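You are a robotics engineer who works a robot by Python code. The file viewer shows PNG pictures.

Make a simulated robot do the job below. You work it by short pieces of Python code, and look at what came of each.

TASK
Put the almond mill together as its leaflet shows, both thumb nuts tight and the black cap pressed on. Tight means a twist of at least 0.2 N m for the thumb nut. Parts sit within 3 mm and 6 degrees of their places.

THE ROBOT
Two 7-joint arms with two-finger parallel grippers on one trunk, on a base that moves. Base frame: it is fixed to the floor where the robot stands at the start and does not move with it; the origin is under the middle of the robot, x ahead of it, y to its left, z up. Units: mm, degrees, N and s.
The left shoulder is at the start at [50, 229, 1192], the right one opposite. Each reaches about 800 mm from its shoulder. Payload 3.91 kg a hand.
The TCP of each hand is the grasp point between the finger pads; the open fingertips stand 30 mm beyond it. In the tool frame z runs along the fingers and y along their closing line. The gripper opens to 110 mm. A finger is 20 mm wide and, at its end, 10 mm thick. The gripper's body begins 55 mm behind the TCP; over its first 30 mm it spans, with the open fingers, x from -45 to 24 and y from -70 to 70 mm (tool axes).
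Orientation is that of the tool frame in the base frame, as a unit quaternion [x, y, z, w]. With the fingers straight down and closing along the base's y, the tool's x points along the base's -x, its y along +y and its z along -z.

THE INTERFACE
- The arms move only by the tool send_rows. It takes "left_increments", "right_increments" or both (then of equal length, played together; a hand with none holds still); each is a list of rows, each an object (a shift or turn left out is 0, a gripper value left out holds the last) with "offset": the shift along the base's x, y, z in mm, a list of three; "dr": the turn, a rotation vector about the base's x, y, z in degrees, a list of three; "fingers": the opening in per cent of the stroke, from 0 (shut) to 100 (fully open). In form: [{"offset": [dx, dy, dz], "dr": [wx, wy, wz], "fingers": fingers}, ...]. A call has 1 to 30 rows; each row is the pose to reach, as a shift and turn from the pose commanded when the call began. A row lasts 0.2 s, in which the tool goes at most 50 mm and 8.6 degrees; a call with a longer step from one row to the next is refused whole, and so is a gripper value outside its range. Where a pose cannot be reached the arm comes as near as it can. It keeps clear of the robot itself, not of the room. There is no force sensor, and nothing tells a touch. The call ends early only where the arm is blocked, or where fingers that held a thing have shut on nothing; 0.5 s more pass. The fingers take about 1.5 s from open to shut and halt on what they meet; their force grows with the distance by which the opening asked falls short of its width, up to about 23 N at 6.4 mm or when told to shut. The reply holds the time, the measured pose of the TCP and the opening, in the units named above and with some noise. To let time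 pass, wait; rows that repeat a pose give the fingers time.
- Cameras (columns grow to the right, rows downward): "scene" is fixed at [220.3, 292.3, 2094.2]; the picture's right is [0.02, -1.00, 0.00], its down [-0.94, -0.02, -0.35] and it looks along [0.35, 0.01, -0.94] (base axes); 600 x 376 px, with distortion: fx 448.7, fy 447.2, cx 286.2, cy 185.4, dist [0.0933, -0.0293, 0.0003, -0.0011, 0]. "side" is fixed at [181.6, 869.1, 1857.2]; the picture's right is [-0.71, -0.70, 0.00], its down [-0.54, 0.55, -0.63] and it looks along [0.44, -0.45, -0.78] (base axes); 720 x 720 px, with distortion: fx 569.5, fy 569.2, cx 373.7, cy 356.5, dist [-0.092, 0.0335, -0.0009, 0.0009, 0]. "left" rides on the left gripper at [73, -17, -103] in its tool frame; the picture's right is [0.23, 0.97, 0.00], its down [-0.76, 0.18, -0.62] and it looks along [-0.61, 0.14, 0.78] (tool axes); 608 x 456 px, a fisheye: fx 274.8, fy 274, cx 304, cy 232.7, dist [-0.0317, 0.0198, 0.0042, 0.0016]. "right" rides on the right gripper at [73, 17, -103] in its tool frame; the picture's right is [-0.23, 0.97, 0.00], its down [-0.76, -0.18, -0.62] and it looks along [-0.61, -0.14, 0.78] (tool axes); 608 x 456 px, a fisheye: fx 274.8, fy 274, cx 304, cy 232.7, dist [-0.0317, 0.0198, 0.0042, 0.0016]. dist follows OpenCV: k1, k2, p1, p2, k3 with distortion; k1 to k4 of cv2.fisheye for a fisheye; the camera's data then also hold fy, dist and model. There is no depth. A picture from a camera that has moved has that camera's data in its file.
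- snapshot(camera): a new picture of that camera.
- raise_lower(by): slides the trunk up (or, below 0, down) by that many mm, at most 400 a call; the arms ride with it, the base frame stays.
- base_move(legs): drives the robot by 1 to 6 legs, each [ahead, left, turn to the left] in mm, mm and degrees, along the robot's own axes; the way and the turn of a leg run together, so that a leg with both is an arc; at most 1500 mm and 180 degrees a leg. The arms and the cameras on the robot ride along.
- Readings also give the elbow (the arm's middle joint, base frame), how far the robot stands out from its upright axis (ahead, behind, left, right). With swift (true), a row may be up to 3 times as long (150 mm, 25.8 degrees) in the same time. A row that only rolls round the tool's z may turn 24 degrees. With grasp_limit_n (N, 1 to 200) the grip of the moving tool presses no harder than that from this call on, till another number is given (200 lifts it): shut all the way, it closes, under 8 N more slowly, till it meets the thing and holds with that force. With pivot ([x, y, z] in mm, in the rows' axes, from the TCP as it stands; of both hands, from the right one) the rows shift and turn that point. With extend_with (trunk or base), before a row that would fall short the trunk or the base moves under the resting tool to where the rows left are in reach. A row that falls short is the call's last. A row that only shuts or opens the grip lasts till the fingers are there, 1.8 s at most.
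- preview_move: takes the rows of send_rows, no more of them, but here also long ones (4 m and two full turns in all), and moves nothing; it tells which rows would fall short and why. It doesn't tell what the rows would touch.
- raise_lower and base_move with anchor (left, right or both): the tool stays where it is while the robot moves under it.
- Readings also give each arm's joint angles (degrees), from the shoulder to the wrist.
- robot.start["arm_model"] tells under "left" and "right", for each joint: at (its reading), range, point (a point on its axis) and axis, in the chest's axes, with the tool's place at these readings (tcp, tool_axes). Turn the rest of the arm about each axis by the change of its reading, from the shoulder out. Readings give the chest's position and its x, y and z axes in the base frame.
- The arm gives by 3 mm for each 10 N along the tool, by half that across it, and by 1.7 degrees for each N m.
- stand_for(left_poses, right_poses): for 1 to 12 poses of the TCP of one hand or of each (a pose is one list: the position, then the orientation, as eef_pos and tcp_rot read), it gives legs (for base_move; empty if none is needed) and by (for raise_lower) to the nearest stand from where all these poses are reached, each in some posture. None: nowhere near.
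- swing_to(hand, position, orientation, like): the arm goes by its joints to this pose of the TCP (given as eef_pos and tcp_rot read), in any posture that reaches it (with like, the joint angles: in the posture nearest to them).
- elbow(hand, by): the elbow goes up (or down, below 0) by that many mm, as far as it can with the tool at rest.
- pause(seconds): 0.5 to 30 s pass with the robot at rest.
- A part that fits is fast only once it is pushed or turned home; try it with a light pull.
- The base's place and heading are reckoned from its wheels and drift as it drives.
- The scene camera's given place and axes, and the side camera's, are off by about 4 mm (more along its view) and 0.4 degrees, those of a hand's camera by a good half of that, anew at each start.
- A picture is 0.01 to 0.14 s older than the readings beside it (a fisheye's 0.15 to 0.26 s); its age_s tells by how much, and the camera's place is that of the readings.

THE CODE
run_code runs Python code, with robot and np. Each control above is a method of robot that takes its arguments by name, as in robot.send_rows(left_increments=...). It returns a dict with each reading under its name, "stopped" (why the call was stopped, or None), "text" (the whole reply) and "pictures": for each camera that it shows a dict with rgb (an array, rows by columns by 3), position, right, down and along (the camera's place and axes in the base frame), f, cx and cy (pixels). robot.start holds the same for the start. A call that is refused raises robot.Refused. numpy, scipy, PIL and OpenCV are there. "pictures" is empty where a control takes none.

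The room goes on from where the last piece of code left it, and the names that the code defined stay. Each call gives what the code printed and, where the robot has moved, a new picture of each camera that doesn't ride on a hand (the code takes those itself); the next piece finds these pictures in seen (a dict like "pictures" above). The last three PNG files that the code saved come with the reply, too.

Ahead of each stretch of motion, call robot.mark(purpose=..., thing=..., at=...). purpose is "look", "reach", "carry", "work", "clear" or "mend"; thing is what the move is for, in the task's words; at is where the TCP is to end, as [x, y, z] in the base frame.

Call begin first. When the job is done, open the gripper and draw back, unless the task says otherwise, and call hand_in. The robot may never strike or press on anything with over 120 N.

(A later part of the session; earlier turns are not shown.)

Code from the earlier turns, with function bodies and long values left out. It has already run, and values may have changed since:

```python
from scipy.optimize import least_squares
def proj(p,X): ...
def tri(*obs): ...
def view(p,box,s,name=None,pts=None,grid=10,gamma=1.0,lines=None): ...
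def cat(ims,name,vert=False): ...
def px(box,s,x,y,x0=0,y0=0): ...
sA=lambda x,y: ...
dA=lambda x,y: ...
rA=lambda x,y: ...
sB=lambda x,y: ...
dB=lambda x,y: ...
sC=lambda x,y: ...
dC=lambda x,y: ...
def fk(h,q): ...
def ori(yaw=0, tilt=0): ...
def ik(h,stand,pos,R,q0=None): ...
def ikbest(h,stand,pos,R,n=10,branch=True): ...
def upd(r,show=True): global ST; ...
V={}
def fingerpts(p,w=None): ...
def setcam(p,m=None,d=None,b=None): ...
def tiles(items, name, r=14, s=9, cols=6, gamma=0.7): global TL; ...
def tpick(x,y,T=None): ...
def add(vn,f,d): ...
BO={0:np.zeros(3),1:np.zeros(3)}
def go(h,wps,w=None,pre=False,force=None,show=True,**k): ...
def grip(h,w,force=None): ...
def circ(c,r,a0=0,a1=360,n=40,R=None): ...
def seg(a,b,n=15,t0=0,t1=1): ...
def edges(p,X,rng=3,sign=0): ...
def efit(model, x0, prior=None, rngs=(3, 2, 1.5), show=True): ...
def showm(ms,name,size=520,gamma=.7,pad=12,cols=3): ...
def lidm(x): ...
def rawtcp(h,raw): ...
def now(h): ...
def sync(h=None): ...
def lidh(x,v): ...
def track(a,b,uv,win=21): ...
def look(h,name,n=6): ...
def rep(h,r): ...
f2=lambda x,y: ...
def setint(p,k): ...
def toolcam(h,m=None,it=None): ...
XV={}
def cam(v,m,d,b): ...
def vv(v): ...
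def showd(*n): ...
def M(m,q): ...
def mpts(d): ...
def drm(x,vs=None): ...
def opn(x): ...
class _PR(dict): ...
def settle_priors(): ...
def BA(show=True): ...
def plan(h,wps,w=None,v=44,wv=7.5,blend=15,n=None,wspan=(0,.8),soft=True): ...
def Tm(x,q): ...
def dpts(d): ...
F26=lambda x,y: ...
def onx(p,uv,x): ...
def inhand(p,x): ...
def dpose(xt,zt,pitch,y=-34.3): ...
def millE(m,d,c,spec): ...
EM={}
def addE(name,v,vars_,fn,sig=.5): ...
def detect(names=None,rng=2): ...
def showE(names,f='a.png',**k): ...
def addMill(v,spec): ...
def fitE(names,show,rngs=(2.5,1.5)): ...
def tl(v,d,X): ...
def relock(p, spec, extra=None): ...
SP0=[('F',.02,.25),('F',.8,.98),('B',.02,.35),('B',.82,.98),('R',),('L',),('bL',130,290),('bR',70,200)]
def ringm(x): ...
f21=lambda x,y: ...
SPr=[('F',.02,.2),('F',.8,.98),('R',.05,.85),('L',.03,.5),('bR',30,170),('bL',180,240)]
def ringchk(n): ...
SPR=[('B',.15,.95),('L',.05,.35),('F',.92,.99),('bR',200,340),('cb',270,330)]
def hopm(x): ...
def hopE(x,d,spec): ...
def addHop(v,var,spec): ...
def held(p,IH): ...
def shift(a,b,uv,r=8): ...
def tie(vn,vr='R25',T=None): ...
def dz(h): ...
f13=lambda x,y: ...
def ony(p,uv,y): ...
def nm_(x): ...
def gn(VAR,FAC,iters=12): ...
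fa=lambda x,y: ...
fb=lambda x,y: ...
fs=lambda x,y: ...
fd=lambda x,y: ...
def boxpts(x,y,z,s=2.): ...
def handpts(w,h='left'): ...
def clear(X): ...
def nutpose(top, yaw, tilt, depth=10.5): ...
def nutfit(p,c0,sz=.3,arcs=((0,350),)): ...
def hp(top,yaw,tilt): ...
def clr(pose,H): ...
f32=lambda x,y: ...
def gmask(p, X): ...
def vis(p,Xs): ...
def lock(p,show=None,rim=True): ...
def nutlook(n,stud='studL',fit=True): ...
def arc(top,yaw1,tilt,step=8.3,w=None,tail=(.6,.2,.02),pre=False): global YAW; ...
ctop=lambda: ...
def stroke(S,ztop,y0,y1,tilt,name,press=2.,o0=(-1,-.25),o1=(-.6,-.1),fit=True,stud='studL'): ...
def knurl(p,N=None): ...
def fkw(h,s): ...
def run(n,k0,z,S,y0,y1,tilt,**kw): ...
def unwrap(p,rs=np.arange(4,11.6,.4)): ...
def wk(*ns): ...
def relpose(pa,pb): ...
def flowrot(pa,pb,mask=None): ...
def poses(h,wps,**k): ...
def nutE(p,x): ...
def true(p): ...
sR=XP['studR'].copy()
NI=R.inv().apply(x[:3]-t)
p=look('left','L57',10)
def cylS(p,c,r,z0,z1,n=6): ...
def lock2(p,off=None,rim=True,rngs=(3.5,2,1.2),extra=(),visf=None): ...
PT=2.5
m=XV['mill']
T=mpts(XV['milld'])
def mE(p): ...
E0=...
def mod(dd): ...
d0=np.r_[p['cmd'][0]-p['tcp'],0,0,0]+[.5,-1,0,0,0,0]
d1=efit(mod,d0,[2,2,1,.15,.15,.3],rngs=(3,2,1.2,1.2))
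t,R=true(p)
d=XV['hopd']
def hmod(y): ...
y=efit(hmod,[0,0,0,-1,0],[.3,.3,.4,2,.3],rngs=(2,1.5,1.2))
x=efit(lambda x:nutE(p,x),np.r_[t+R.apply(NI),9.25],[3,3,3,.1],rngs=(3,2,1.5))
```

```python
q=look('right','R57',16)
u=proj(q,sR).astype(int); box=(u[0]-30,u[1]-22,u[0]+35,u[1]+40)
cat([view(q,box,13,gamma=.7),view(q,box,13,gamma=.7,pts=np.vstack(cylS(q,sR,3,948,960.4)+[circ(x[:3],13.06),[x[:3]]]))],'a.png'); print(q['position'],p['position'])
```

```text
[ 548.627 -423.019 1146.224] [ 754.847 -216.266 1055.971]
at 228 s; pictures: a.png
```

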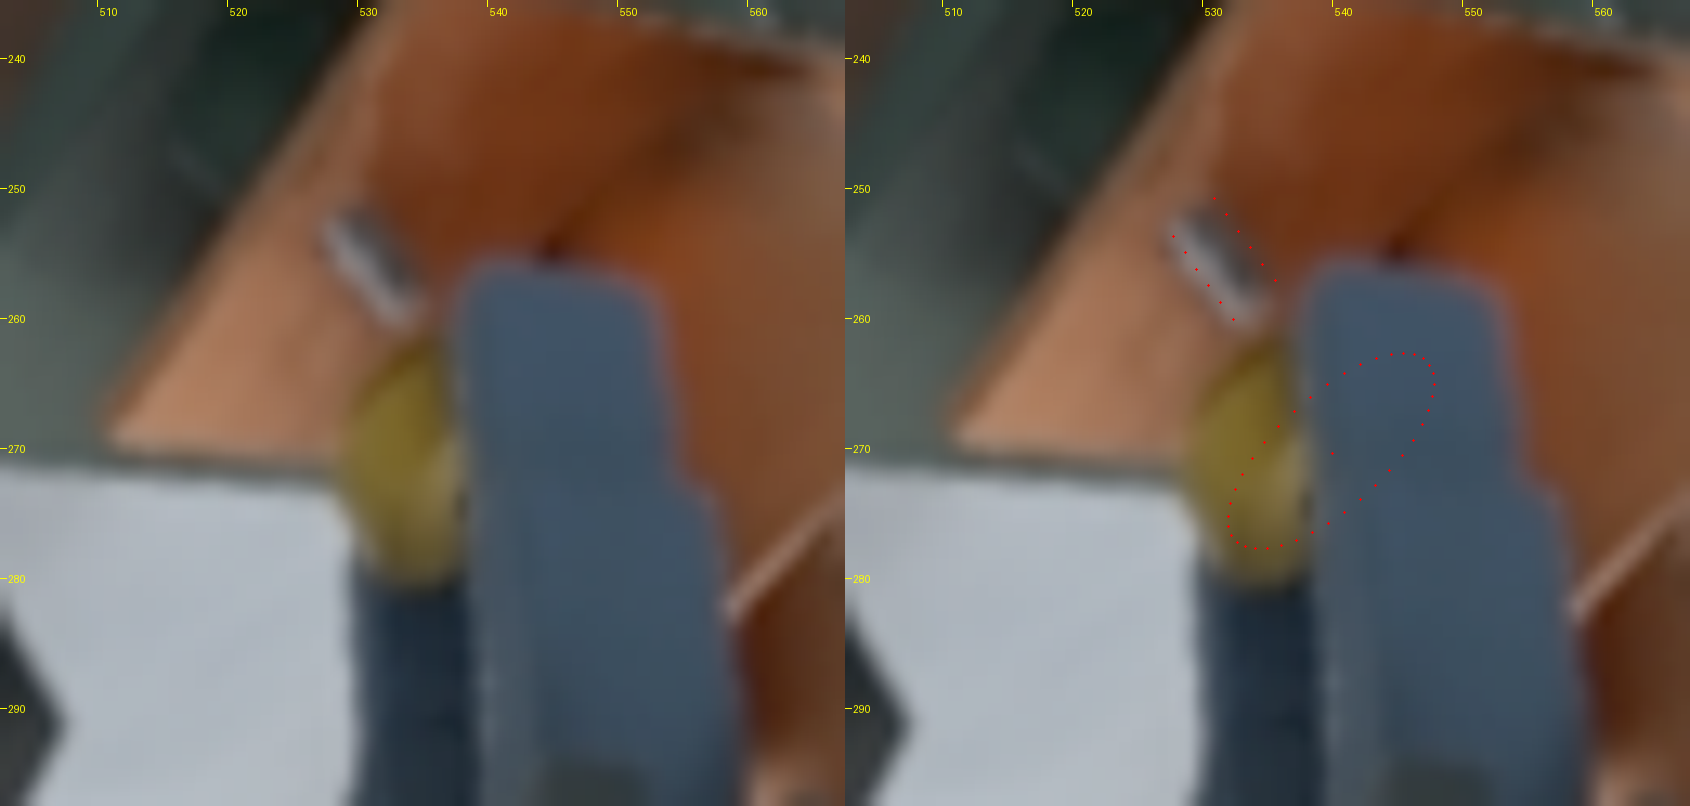

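```python
print(list(EM.keys())); print([n for n in V if n[0]=='R'],[n for n in V if n[0]=='L'][:40])
cat([cat([view(V[n],(100,0,520,300),1.6,gamma=.7,grid=50) for n in r],None) for r in(('L50a','L49a'),('L42b','L56'))],'a.png',True)
```

```text
['millL2', 'millL13', 'c11', 'cD', 'c1', 'c12', 'c13', 'millL14', 'millL15', 'millL16', 'millL17', 'millL20', 'millL21', 'millR25', 'hopL26', 'hopL25', 'hopL27', 'millL28', 'hopL28', 'hopR28', 'millL22', 'millL23', 'millL24', 'hopR30', 'millL32', 'hopL32']
['R1', 'R0', 'R2', 'R3', 'R4', 'R4b', 'R5', 'R6', 'R7', 'R8', 'R9', 'R10', 'R13', 'R25', 'R28', 'R29', 'R30', 'R56', 'R57'] ['L1', 'L0', 'L2', 'L1b', 'L3', 'L4', 'L5', 'L6', 'L7', 'L8', 'L9', 'L10', 'L11', 'L12', 'L13', 'L14', 'L15', 'L16', 'L17', 'L18', 'L19', 'L20', 'L21', 'L22', 'L23', 'L24', 'L25', 'L26', 'L27', 'L28', 'L29', 'L30', 'L31', 'L32', 'L33', 'L34', 'L35', 'L36', 'L37a', 'L37b']
at 228 s; pictures: a.png
```

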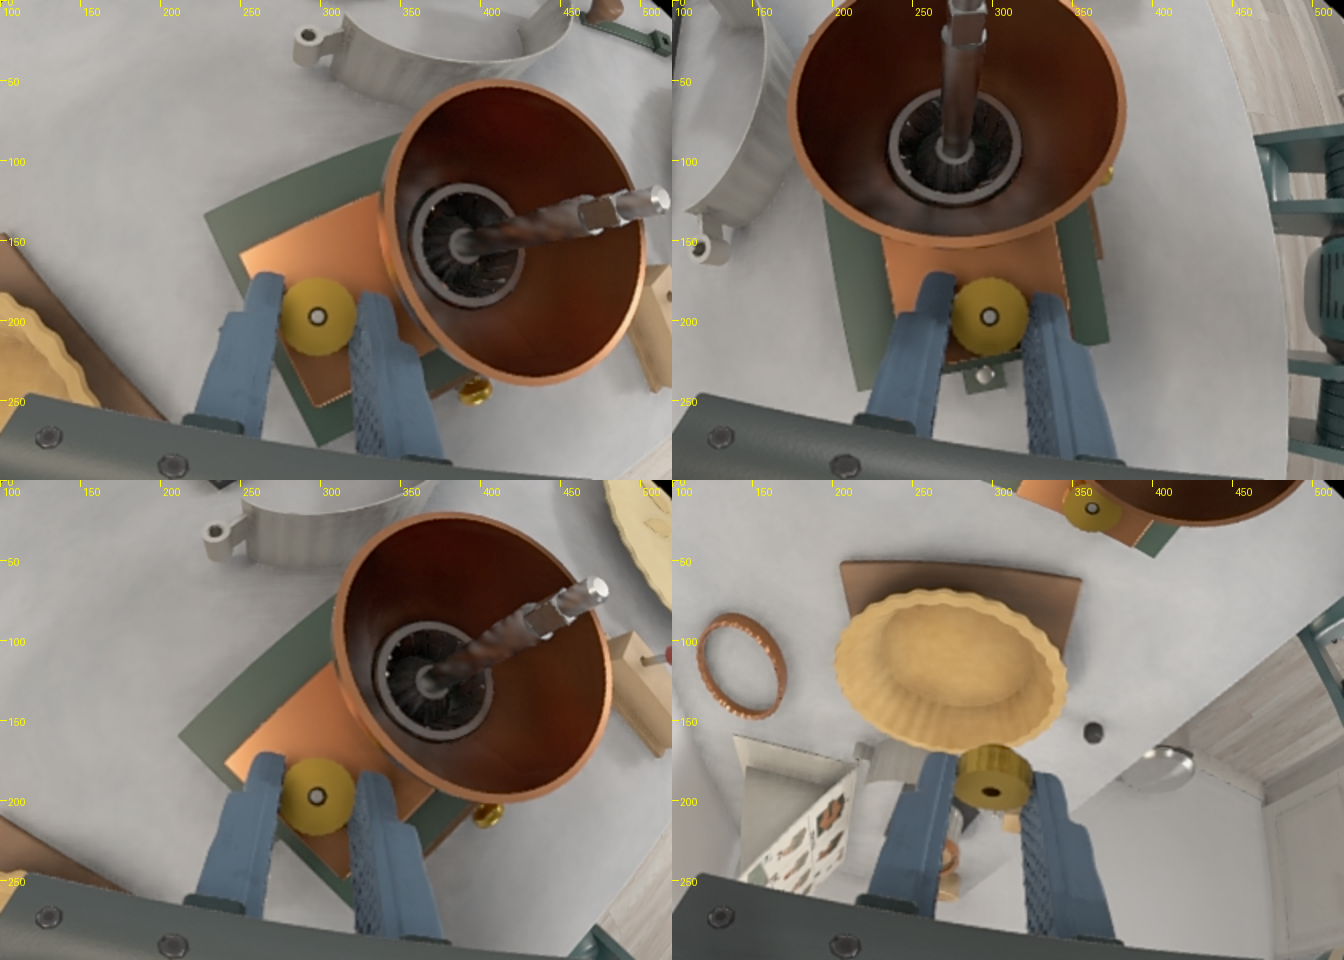

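```python
G0=dict(F=(54.05,.5),B=(57.85,.5),L=(87.94,.5),mt=(7,2),hx=(689.57,.5),hy=(-33.1,.5),hz=(947.6,1.5),hyaw=(.36,.5),pw=(31.97,.5),pl=(80.1,.5),pt=(3,1.5),rz=(1002.3,1.5),ri=(43.4,.5),ro=(46,.5),sd=(65.95,.3),sr=(3.1,.3),br=(10.7,.5),nr=(13.06,.3),nz=(962.3,2),myaw=(.26,.2))
G={k:v[0] for k,v in G0.items()}
def feats(p,g):
    m=np.r_[XV['mill'][:3],g['myaw']]; h=np.array([g['hx'],g['hy'],0,g['hyaw']]); c=p['position']; o={}
    C={'FR':(-g['F'],-g['L']),'FL':(-g['F'],g['L']),'BR':(g['B'],-g['L']),'BL':(g['B'],g['L'])}; H={'FR':(-g['pw'],-g['pl']),'FL':(-g['pw'],g['pl']),'BR':(g['pw'],-g['pl']),'BL':(g['pw'],g['pl'])}
    for k,a,b,n in(('F','FR','FL',(-1,0,0)),('B','BR','BL',(1,0,0)),('L','FL','BL',(0,1,0)),('R','FR','BR',(0,-1,0))):
        X=M(m,seg((*C[a],0),(*C[b],0),30,.03,.97)); s=(p['c0']-X[15])@n
        if s<0 or s>40: o['m'+k]=X
        if s>0: o['mb'+k]=X-[0,0,g['mt']]
        X=M(h,seg((*H[a],g['hz']),(*H[b],g['hz']),24,.04,.96)); s=(p['c0']-X[12])@n
        o['h'+k]=X-[0,0,g['pt']*(s>0)]
    az=np.degrees(np.arctan2(p['c0'][1]+33,p['c0'][0]-689.5)); ob=p['c0'][1]<-100; hc=(g['hx'],g['hy'],g['rz'])
    o['ro']=circ(hc,g['ro'],az+95,az+265,26); o['ri']=circ(hc,g['ri'],az-75,az+75,24) if ob else circ(hc,g['ri'],0,354,45)
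    if ob:
        S=M(m,[(0,-g['sd'],0)])[0]; az=np.degrees(np.arctan2(p['c0'][1]+100,p['c0'][0]-689.5))
        if p.get('studvis'): o['!s1'],o['!s2']=cylS({'position':p['c0']},S,g['sr'],*p['studvis'])
        o['!boss']=circ(S,g['br'],az-50,az+50,10)
    else: o['!nut']=circ(M(m,[(0,g['sd'],g['nz']-m[2])])[0],g['nr'],0,350,36)
    return o
def sel(p,g):
    p['c0']=p['position'].copy(); o=[]
    for k,X in feats(p,g).items():
        ok=np.ones(len(X),bool) if k[0]=='!' else ~gmask(p,X)
        if k[0]=='m' or k=='!boss':
            for z in(944,948.5):
                Q=p['position']+(X-p['position'])*((z-p['position'][2])/(X[:,2]-p['position'][2]))[:,None]; ok&=~((abs(Q[:,0]-689.5)<34)&(abs(Q[:,1]+33.1)<82))
        i=0
        while i<len(X):
            j=i
            while j<len(X) and ok[j]: j+=1
            if j-i>=3: o.append((k,i,j))
            i=j+1
    p['sel']=o; return o
def FE(p,g,d=None):
    q=setcam(dict(p),d=d,b=BO[p['stand']]); f=feats(q,g); return [(q,f[k][i:j]) for k,i,j in p['sel']]
def miniBA(vs,rngs=(2.2,1.5,1.2)):
    ks=list(G0)
    for v in vs: V[v].setdefault('d',np.zeros(6)); sel(V[v],G)
    def mod(x):
        g=dict(zip(ks,x)); return [e for i,v in enumerate(vs) for e in FE(V[v],g,x[len(ks)+6*i:len(ks)+6*i+6])]
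    x0=np.r_[[G0[k][0] for k in ks],np.zeros(6*len(vs))]; pr=np.r_[[G0[k][1] for k in ks],[1.2,1.2,1.2,.08,.08,.15]*len(vs)]
    x=np.r_[[G[k] for k in ks],np.concatenate([V[v]['d'] for v in vs])]
    for rng in rngs:
        E=[edges(a,b,rng) for a,b in mod(x)]
        f=lambda y:np.concatenate([((proj(a,b)-e)*nr).sum(1)[ok]/.25 for (a,b),(e,nr,ok) in zip(mod(y),E)]+[(y-x0)/pr])
        s=least_squares(f,x,loss='soft_l1',max_nfev=8); x=s.x
    sd=np.sqrt(np.diag(np.linalg.pinv(s.jac.T@s.jac))); G.update(zip(ks,x)); print('med',np.median(abs(s.fun))*.25,{k:(round(float(G[k]),2),round(float(e),2)) for k,e in zip(ks,sd)})
    for i,v in enumerate(vs):
        V[v]['d']=x[len(ks)+6*i:len(ks)+6*i+6]; setcam(V[v],b=BO[V[v]['stand']]); print(v,V[v]['d'].round(2),'true-cmd',(true(V[v])[0]-V[v]['cmd'][0]).round(2))
p=V['L57']; p['studvis']=(951,958); p['d']=np.array([1.6,-1.2,0,0,0,0.]); setcam(p,b=BO[3]); G['mt']=7.5; G['pt']=3.5
miniBA(['L57','L50a','L49a','L51b','L42b'])
for (k,i,j),(a,b) in zip(p['sel'],FE(p,G)):
    e,nr,ok=edges(a,b,1.5); print(k,ok.sum(),((proj(a,b)-e)*nr).sum(1)[ok].mean().round(2),end='; ')
view(p,(165,45,395,280),4.5,'a.png',pts=np.vstack([b for a,b in FE(p,G)]),grid=50,gamma=.7)
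```

```text
med 0.10503918148891217 {'F': (53.73, 0.15), 'B': (58.13, 0.14), 'L': (87.81, 0.2), 'mt': (9.75, 0.11), 'hx': (689.74, 0.06), 'hy': (-33.33, 0.12), 'hz': (949.22, 0.51), 'hyaw': (0.15, 0.09), 'pw': (31.74, 0.12), 'pl': (80.32, 0.19), 'pt': (5.15, 0.68), 'rz': (1001.51, 0.22), 'ri': (43.45, 0.1), 'ro': (46.07, 0.11), 'sd': (65.91, 0.16), 'sr': (3.17, 0.09), 'br': (10.97, 0.14), 'nr': (13.12, 0.05), 'nz': (961.47, 0.4), 'myaw': (0.17, 0.08)}
L57 [ 1.83 -1.24 -0.18 -0.01 -0.12 -0.06] true-cmd [ 0.42 -1.4  -0.43]
L50a [ 1.51  0.27 -0.78 -0.04 -0.06  0.06] true-cmd [ 1.8  -0.35 -0.47]
L49a [ 0.35  0.27 -0.12  0.02 -0.06  0.06] true-cmd [ 0.73 -0.64  0.39]
L51b [ 0.45 -0.23  0.28  0.05 -0.14 -0.04] true-cmd [ 0.53 -0.4  -0.14]
L42b [ 1.78 -0.41 -0.86 -0.02 -0.16  0.33] true-cmd [ 1.57 -0.54  1.53]
mF 5 0.26; mbB 29 -0.02; hB 24 -0.1; mL 7 -0.01; mR 29 -0.07; mbR 30 0.04; hR 24 0.02; ri 7 -0.27; ri 9 0.12; !s1 6 -0.35; !s2 6 -0.4; !boss 9 -0.02;
at 228 s; pictures: a.png
```

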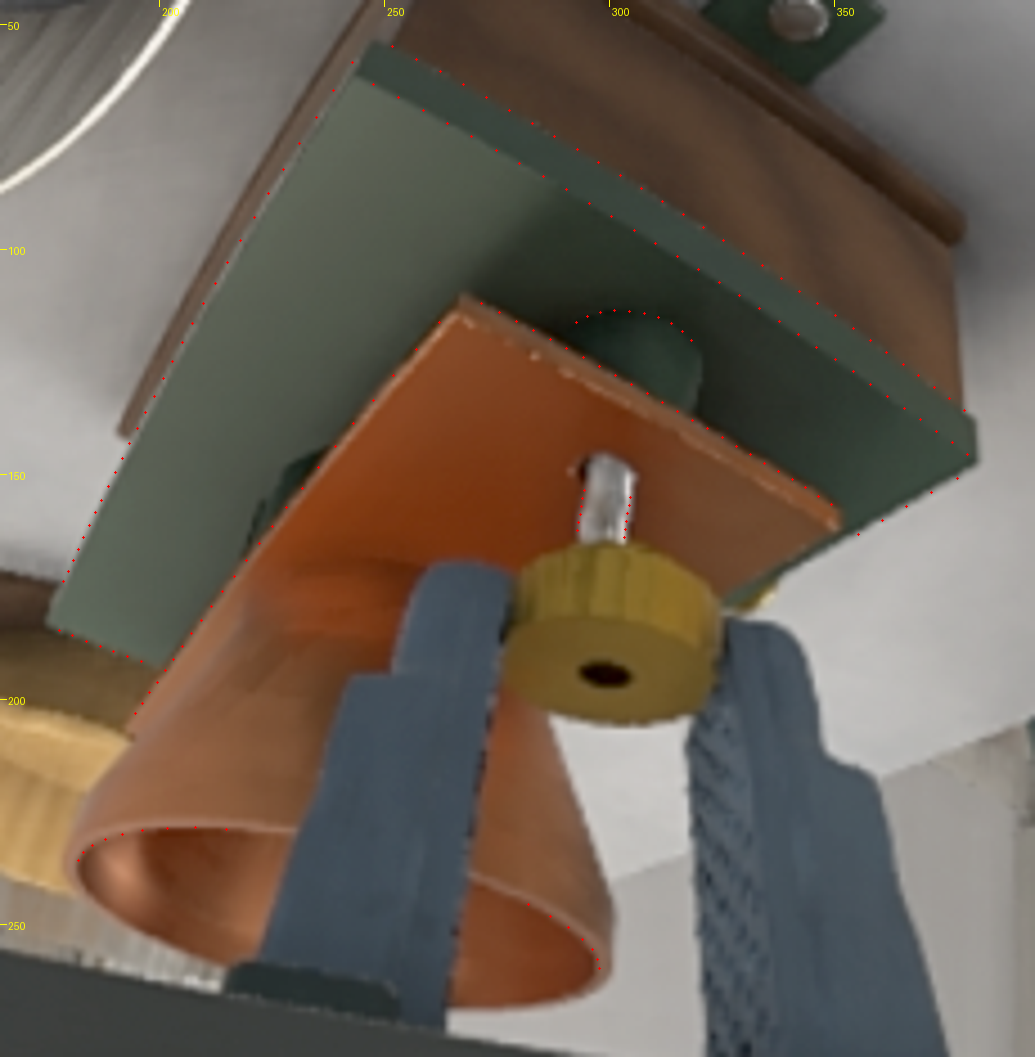

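```python
NR=13.1
def nutE(p,x):
    az=np.degrees(np.arctan2(*(p['position']-x[:3])[1::-1]))
    return [(p,circ(x[:3],NR,az+100,az+255,24)),(p,circ(x[:3]-[0,0,x[3]],NR,az-70,az+70,20)),(p,circ(x[:3],3.,0,340,18))]
sR=np.array([689.3,-99.95,960.4]); NI=np.array([.3,.35,24.3]); OFF=np.array([.42,-1.4,-.43])
def lock3(p,off=None,studvis=None,rngs=(3,2,1.2),show=True):
    d0=np.zeros(6); d0[:3]=p['cmd'][0]+(OFF if off is None else off)-p['tcp']; p['d']=d0; setcam(p,b=BO[p['stand']]); p['studvis']=studvis; sel(p,G)
    p['d']=efit(lambda d:FE(p,G,d),d0,[1.5,1.5,1.5,.1,.1,.15],rngs=rngs,show=show); setcam(p,b=BO[p['stand']]); t,R=true(p)
    p['off']=t-p['cmd'][0]; p['rerr']=(R*p['cmd'][1].inv()).as_rotvec(degrees=True); p['Xs']=[b for a,b in FE(p,G)]
    if show: print('  true-cmd',p['off'].round(2),p['rerr'].round(2))
    return p
def nutlook2(n,studvis=None,zg=None):
    p=lock3(look('left',n,8),studvis=studvis); t,R=true(p); c0=t+R.apply(NI); print('  nut by hand',c0.round(2),'rel stud',(c0-sR).round(2))
    x=efit(lambda x:nutE(p,x),np.r_[c0 if zg is None else [sR[0],sR[1],zg],9.3],[2,2,2,.1] if zg is None else [.3,.3,3,.1],rngs=(3.5,2,1.5)); print('  in tool',R.inv().apply(x[:3]-t).round(2))
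    cat([view(p,(165,45,435,280),3.4,pts=np.vstack(p['Xs']),grid=50,gamma=.7),view(p,(265,140,335,212),11,pts=np.vstack([a[1] for a in nutE(p,x)]+cylS(p,sR,3.1,949,960.4)+[circ(sR,2.2,n=9)]),gamma=.7)],'a.png'); return p,x
go('left',[hp(np.r_[sR[:2],977]-OFF,115,30)],v=12)
p,x=nutlook2('L58',(949.5,953))
q=look('right','R58',16); cat([view(q,box,13,gamma=.7),view(q,box,13,gamma=.7,pts=np.vstack(cylS(q,sR,3,948,960.4)+[circ(x[:3],13.06),[x[:3]]]))],'b.png')
```

```text
t 229.5 left cmd [ 694.2 -109.2  998.6] cam- [-0.2 -1.4  1.5] rd- [-0.2 -0.5  0.2] fk- [ 0.6 -1.2 -0.4] rerr [ 0.07 -0.03  0.02] w 24.4 q [ 109.    1. -122.   77.  -56.   95.   11.] up 96.0
[ 0.87 -0.48 -1.89 -0.08 -0.05 -0.39] +- [0.12 0.1  0.13 0.06 0.07 0.06] med px 0.2 n [5, 29, 24, 8, 29, 30, 24, 6, 7, 6, 6, 7]
  true-cmd [ 0.66 -1.43 -1.07] [-0.01 -0.08 -0.37]
  nut by hand [689.63 -99.95 976.35] rel stud [ 0.33  0.   15.95]
[ 689.9  -100.31  976.6     9.34] +- [0.3  0.48 0.32 0.1 ] med px 0.11 n [23, 16, 18]
  in tool [ 0.56  0.25 23.87]
at 230 s; pictures: scene, side, a.png, b.png
```

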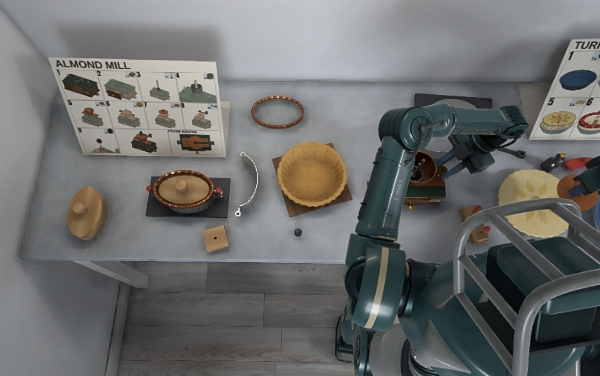

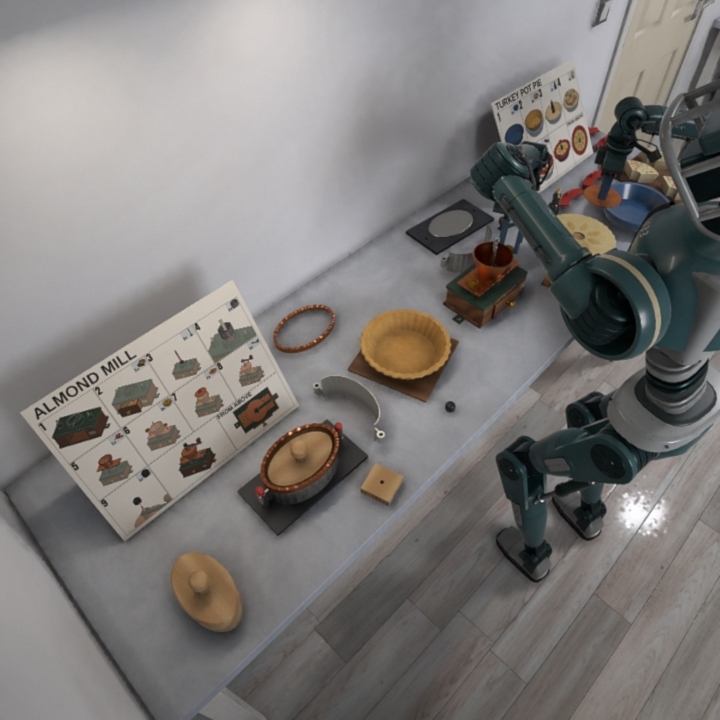

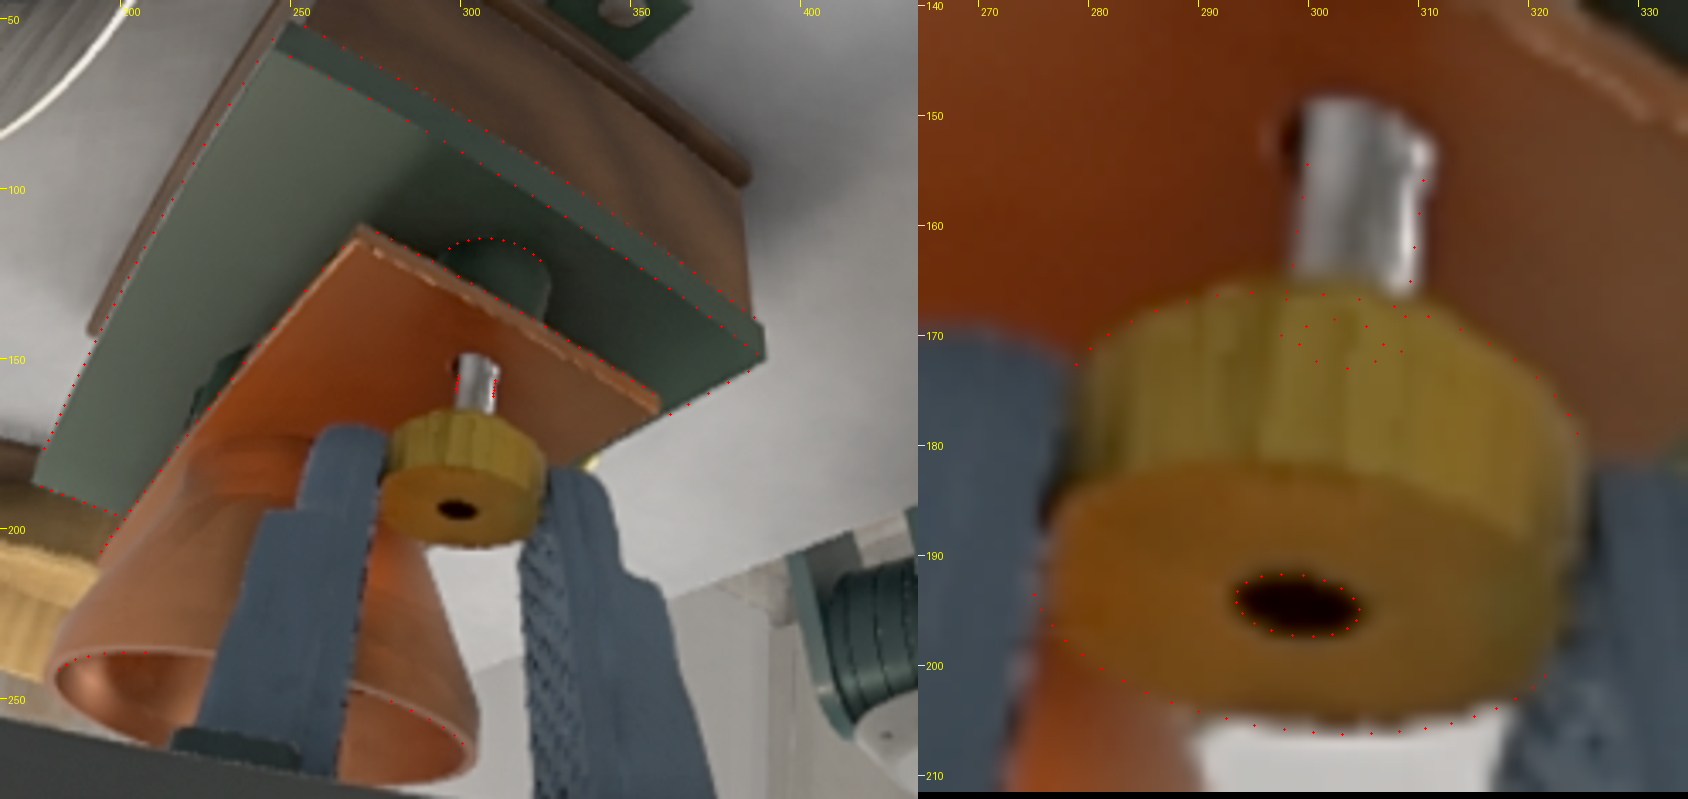

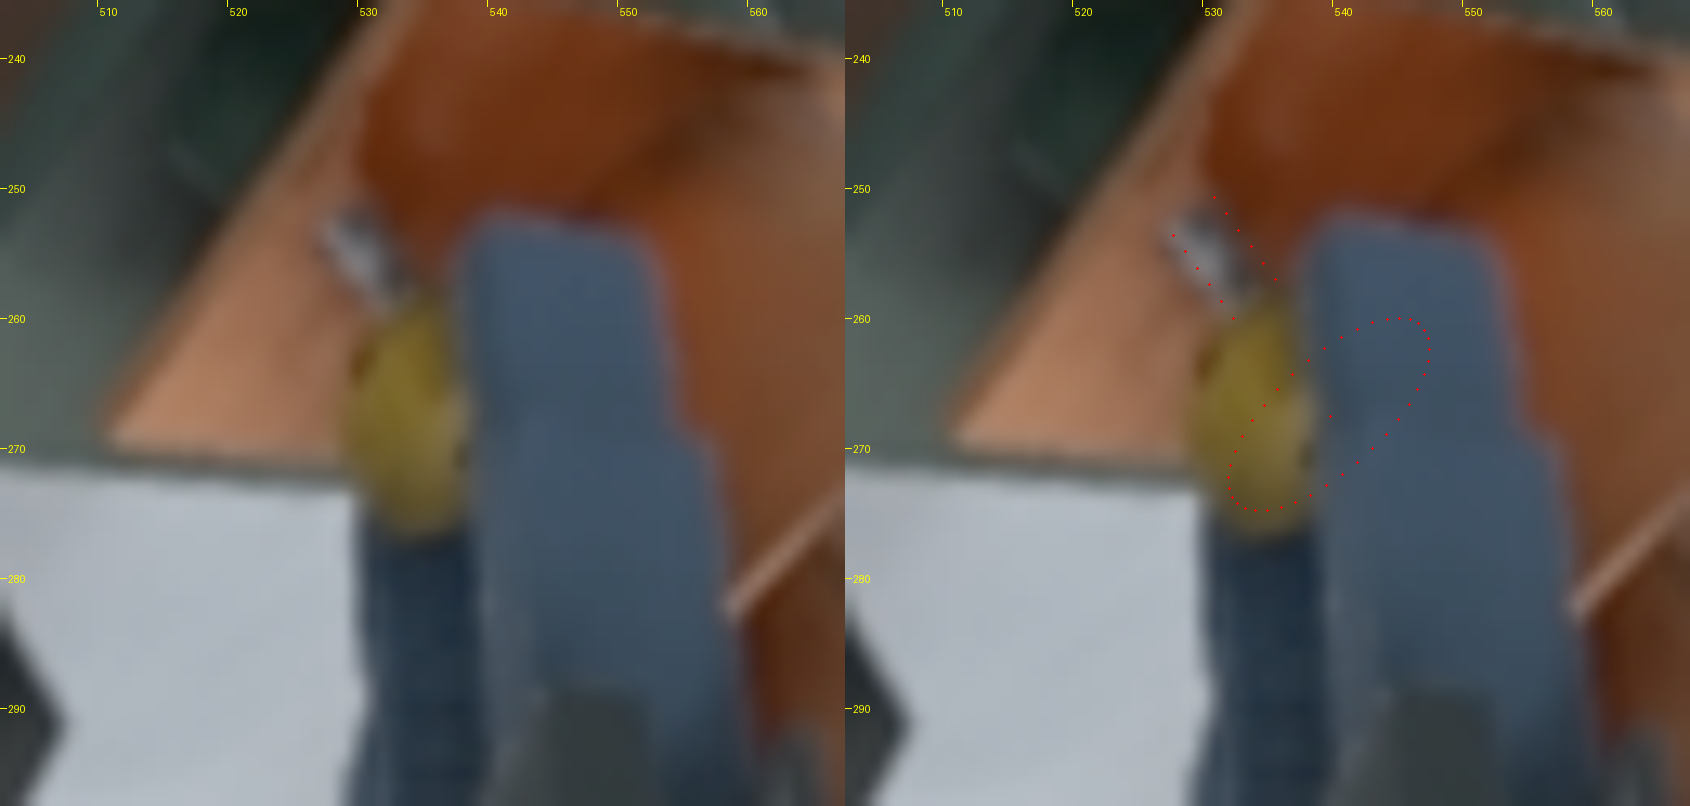

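```python
for n,pl in(('R57','L57'),('R58','L58')):
    q=V[n]; q0=V['R56']
    if 'Xs' not in q0: lock3(q0,off=q0['tcp']-q0['cmd'][0],studvis=(950,959))
    for k in('position','right','down','along'): q[k]=q0[k]
    t,R=true(V[pl]); c0=t+R.apply(NI); dr_=(c0-V[pl]['position']); dr_/=np.linalg.norm(dr_)
    md=lambda s:[(q,circ(c0+dr_*s[0],NR,-22,5,6)),(q,cylS(q,c0+dr_*s[0],NR,c0[2]-8,c0[2]-1)[1]),(q,circ(c0+dr_*s[0]-[0,0,9.3],NR,-60,-25,6))]
    s=efit(md,[0],[3],rngs=(2,1.5)); efit(lambda s:[(q,X) for X in cylS(q,sR+[s[0],0,0],s[1],950,957)],[0,3.1],[1,1],rngs=(1.5,1.2))
cat([view(q0,(470,190,608,320),6,gamma=.7,pts=np.vstack(q0['Xs'])),view(q,box,13,gamma=.7,pts=np.vstack(cylS(q,sR,3.1,949,960.4)+[circ(c0,NR),[c0]]+[a[1] for a in md([0])]))],'b.png')
```

```text
[-2.53 -1.87 -1.25  0.02 -0.35 -0.04] +- [0.73 0.5  0.67 0.08 0.17 0.09] med px 0.31 n [11, 23, 21, 8, 4, 16, 16, 15, 10, 9, 23, 0, 6, 8]
  true-cmd [ -56.29 -131.83   -1.3 ] [ 0.07 -0.43 -0.2 ]
[-1.86] +- [0.23] med px 0.18 n [5, 5, 6]
[0.21 3.34] +- [0.78 0.72] med px 0.1 n [0, 4]
[-1.67] +- [0.28] med px 0.11 n [5, 1, 6]
[0.18 3.3 ] +- [0.77 0.71] med px 0.06 n [0, 4]
at 230 s; pictures: b.png
```

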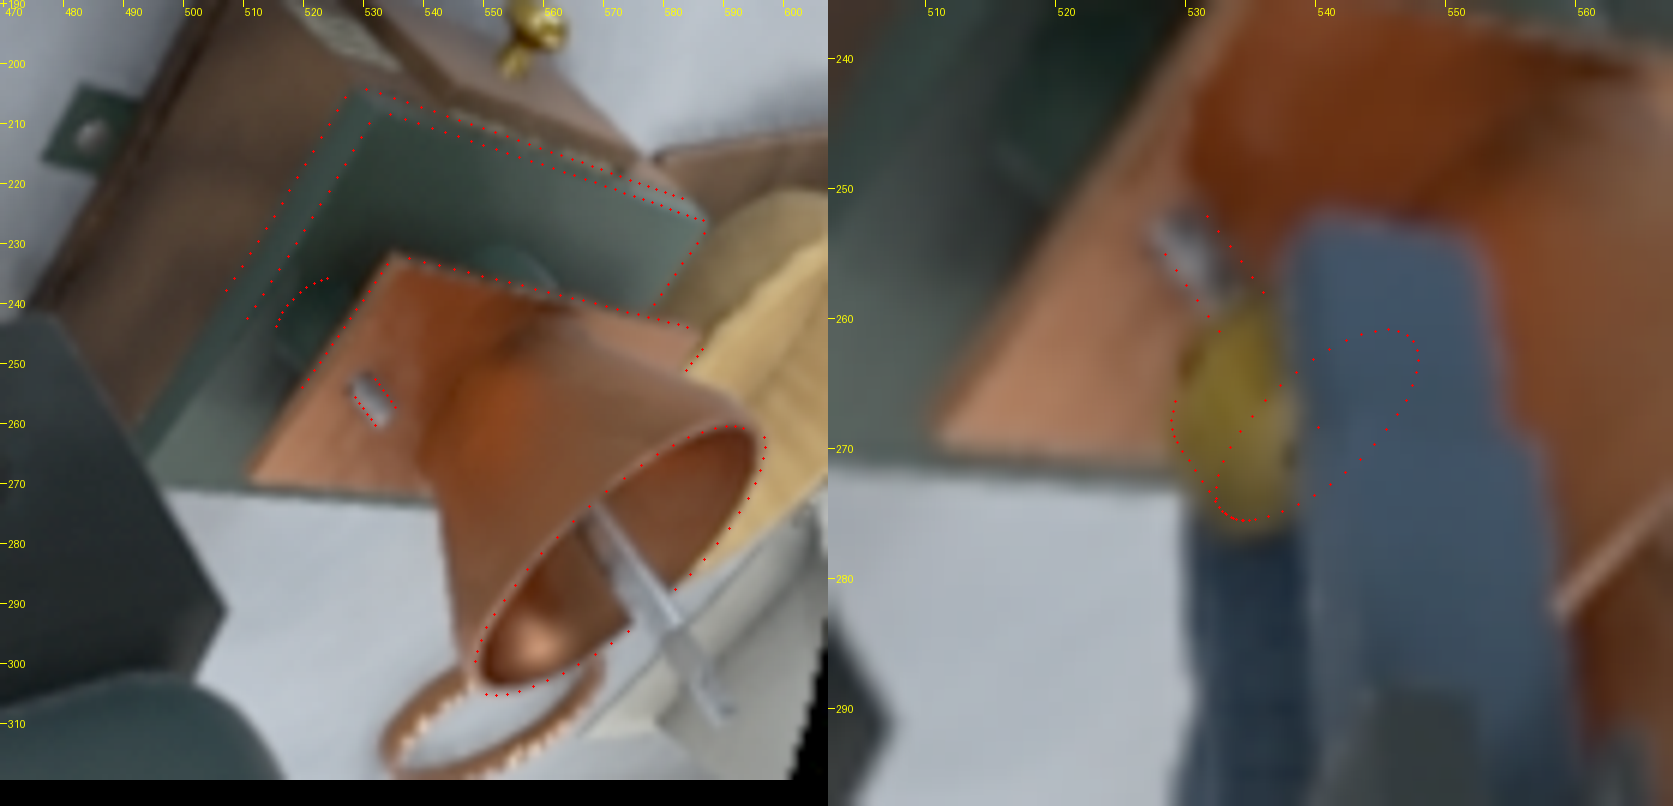

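```python
NI=np.array([.62,.26,23.78]); OFF=np.array([.6,-1.42,-.9])
go('left',[hp(np.r_[sR[:2],975.5]-OFF,115,30),hp(np.r_[sR[:2],971]-OFF,115,30)],v=3,blend=.5)
p,x=nutlook2('L59',(949.5,951.5))
```

```text
t 230.8 left cmd [ 693.7 -108.7  992.8] cam- [-0.3 -0.   1.5] rd- [-0.1  0.8 -0.6] fk- [-0.4 -0.2 -0.4] rerr [ 0.28 -0.03  0.18] w 24.4 q [ 109.    1. -122.   78.  -56.   95.   11.] up 96.0
[ 0.5  -1.04 -1.14 -0.1   0.08 -0.06] +- [0.13 0.13 0.17 0.06 0.08 0.06] med px 0.22 n [5, 28, 23, 8, 29, 30, 24, 6, 6, 5]
  true-cmd [ 0.28 -0.66 -0.67] [0.18 0.05 0.12]
  nut by hand [688.94 -99.13 971.27] rel stud [-0.36  0.82 10.87]
[688.94 -99.08 971.27   9.34] +- [0.31 0.49 0.32 0.1 ] med px 0.12 n [22, 16, 18]
  in tool [ 0.57  0.24 23.8 ]
at 231 s; pictures: scene, side, a.png
```

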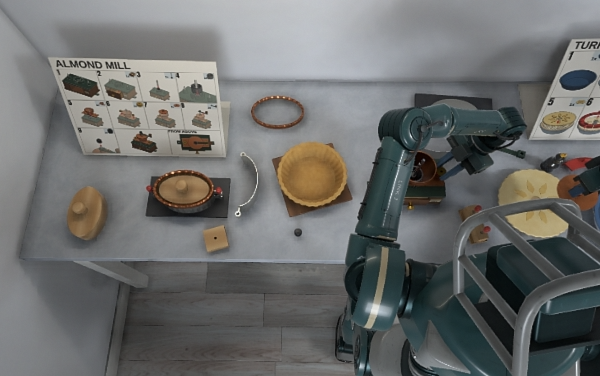

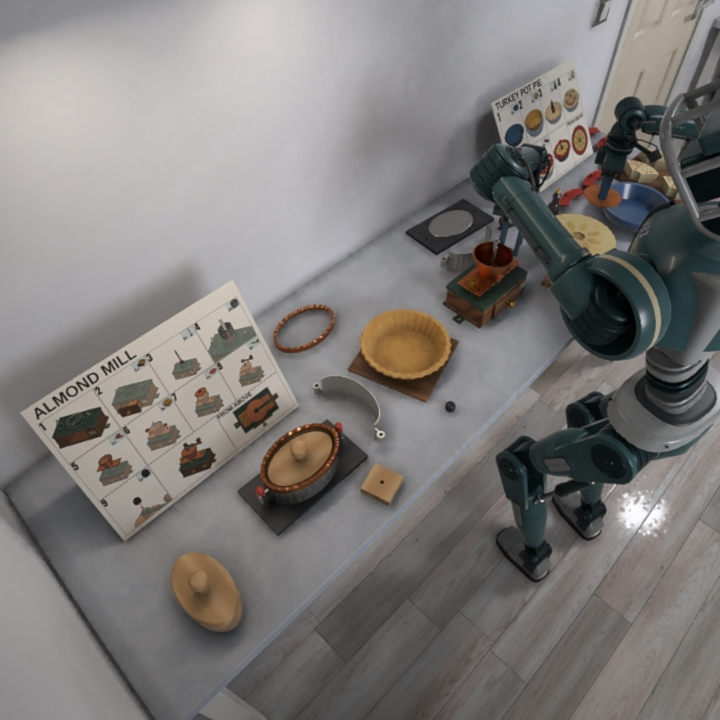

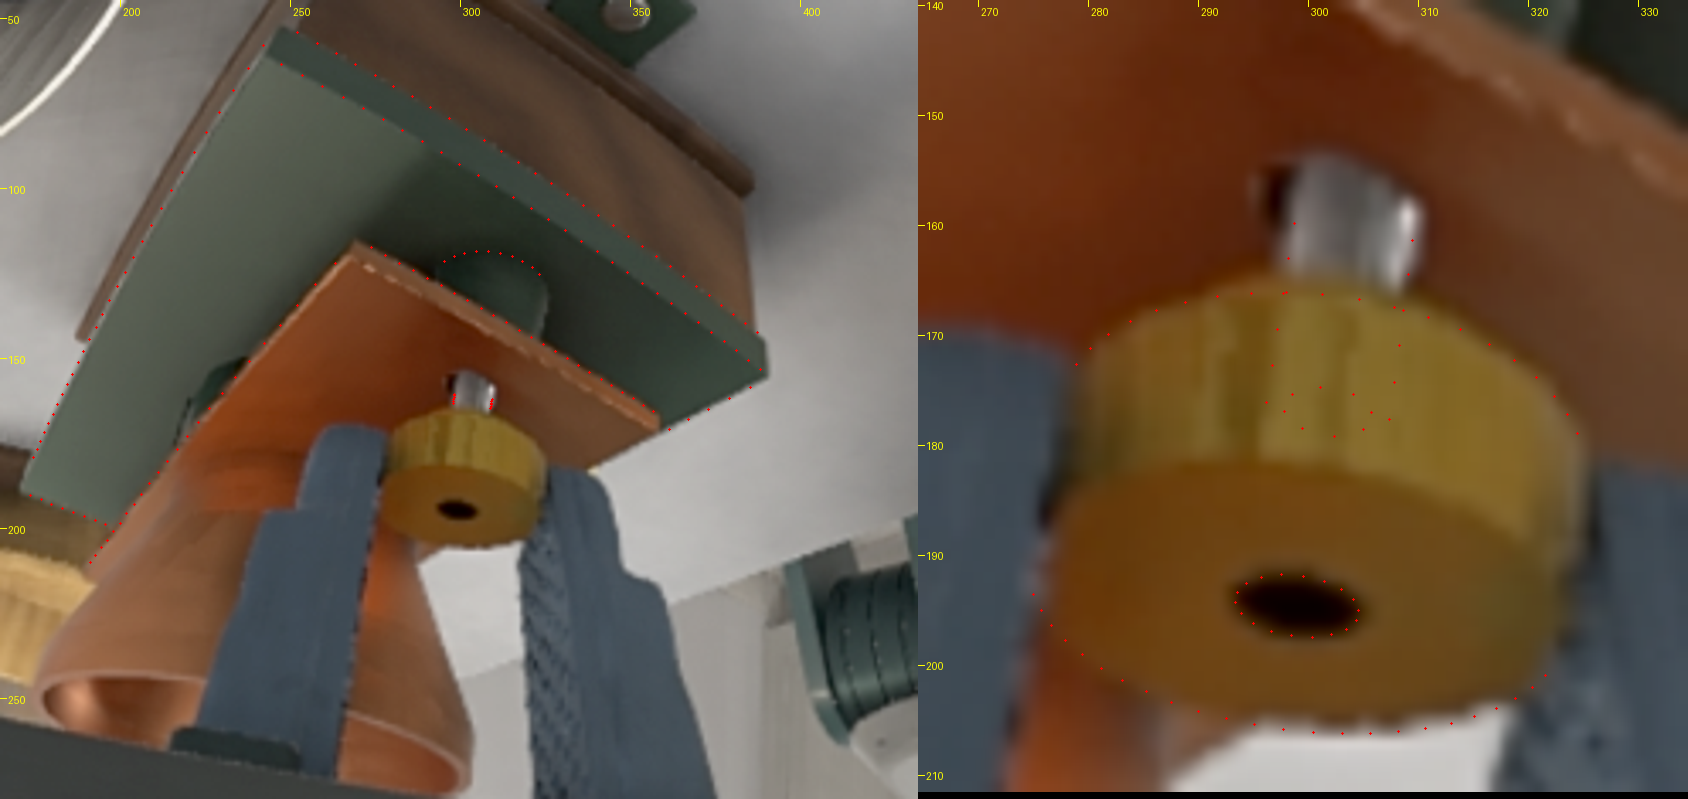

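```python
OFF=np.array([.45,-1.05,-.75])
go('left',[hp(np.r_[sR[:2],965.5]-OFF,115,30)],v=3)
p,x=nutlook2('L60')
```

```text
t 232.1 left cmd [ 693.9 -109.1  987.2] cam- [-1.4  0.6  1. ] rd- [-0.7  1.  -1.3] fk- [-0.3  0.5 -0.9] rerr [0.32 0.18 0.08] w 24.4 q [ 108.    1. -123.   77.  -57.   94.   11.] up 96.0
[ 1.11 -0.59 -1.75 -0.09  0.02  0.07] +- [0.13 0.13 0.17 0.06 0.07 0.06] med px 0.21 n [4, 28, 23, 8, 30, 30, 24, 7]
  true-cmd [ 0.08  0.18 -1.88] [0.23 0.2  0.15]
  nut by hand [688.83 -98.65 964.43] rel stud [-0.47  1.3   4.03]
[688.62 -98.36 964.21   9.34] +- [0.31 0.48 0.32 0.1 ] med px 0.14 n [21, 19, 18]
  in tool [ 0.43  0.33 24.14]
at 232 s; pictures: scene, side, a.png
```

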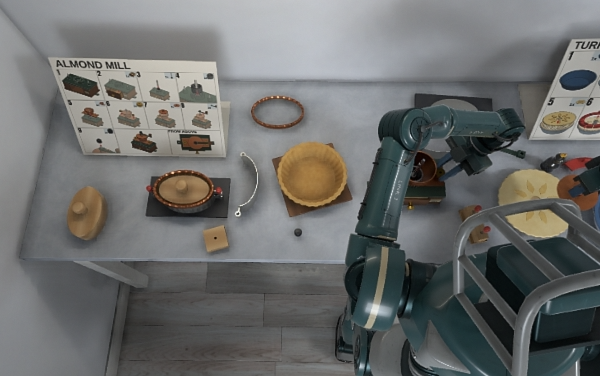

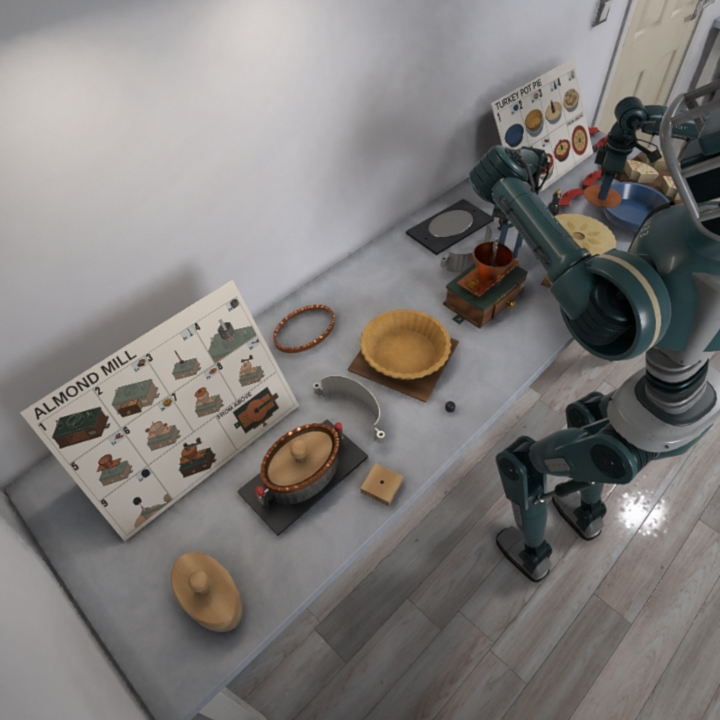

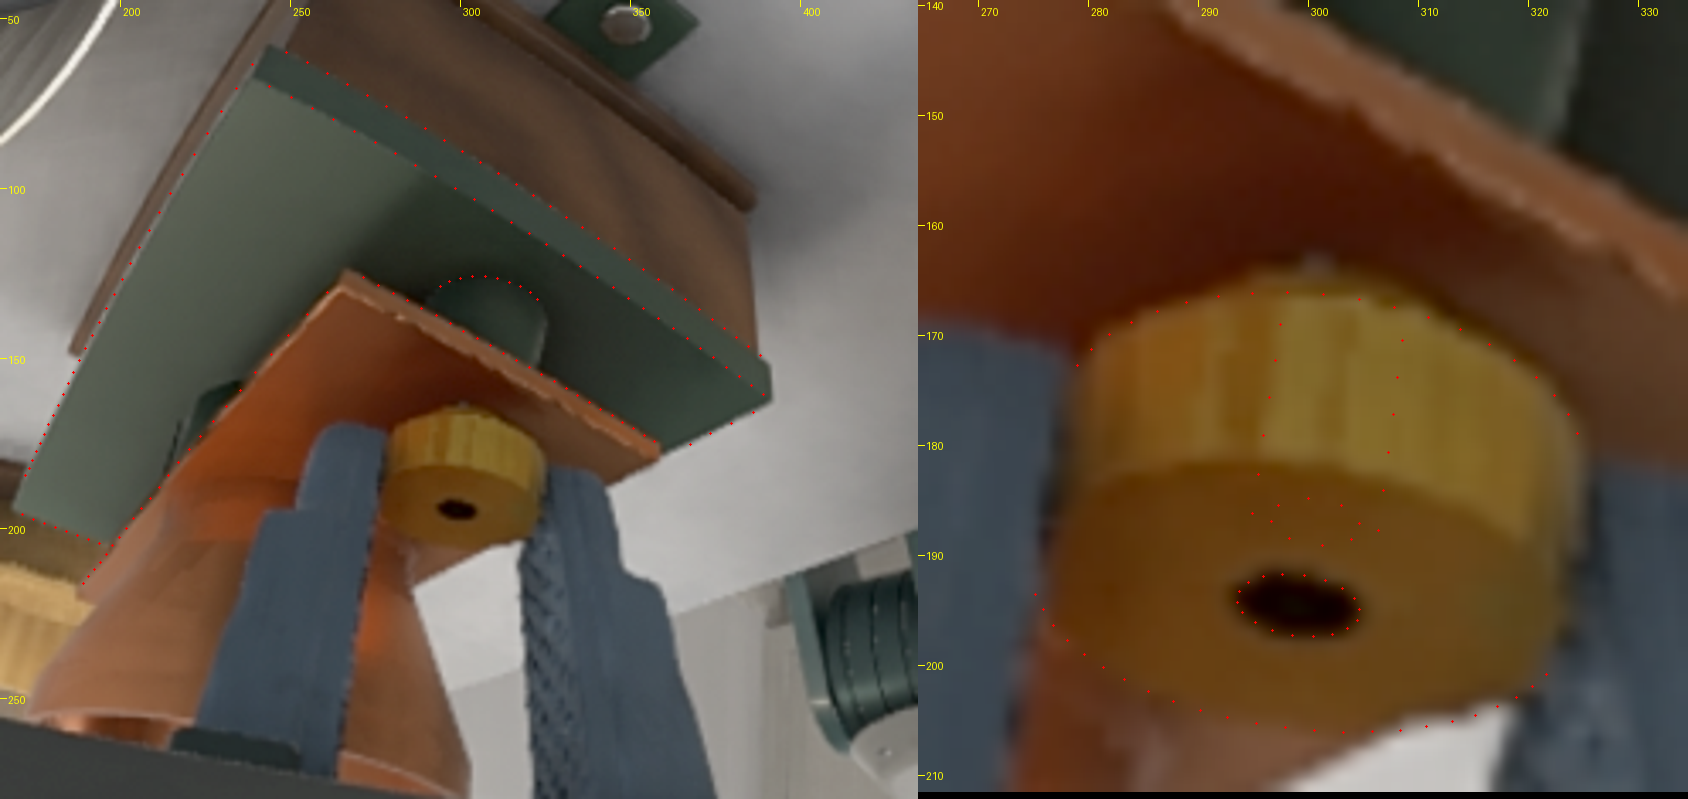

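```python
robot.mark(purpose='work',thing='right thumb nut',at=hp([sR[0],sR[1],961.5],34,30)[0].round().tolist())
OFF=np.array([.45,-1.0,-.9]); YAW=115
arc(np.r_[sR[:2],963.3]-OFF,36,30,tail=(.6,.2,.03,.003))
p,x=nutlook2('L61')
```

```text
t 235.0 left cmd [ 679.8 -105.8  985.1] cam- [1.8 0.1 3.1] rd- [2.4 0.8 0.6] fk- [1.5 0.9 0.2] rerr [ 0.07 -0.32  0.41] w 24.4 q [ 116.    4. -122.  108.  -90.   80.  -32.] up 96.0
[-0.34 -0.75 -1.73 -0.01 -0.01  0.11] +- [0.15 0.11 0.2  0.06 0.09 0.06] med px 0.17 n [22, 18, 9, 5, 28, 30, 15, 2]
  true-cmd [ 1.75 -0.3   0.1 ] [ 0.06 -0.32  0.52]
  nut by hand [690.66 -99.14 964.35] rel stud [1.36 0.81 3.95]
[690.89 -98.98 964.29   9.28] +- [0.41 0.38 0.31 0.09] med px 0.1 n [20, 20, 18]
  in tool [ 0.41  0.25 23.97]
at 235 s; pictures: scene, side, a.png
```

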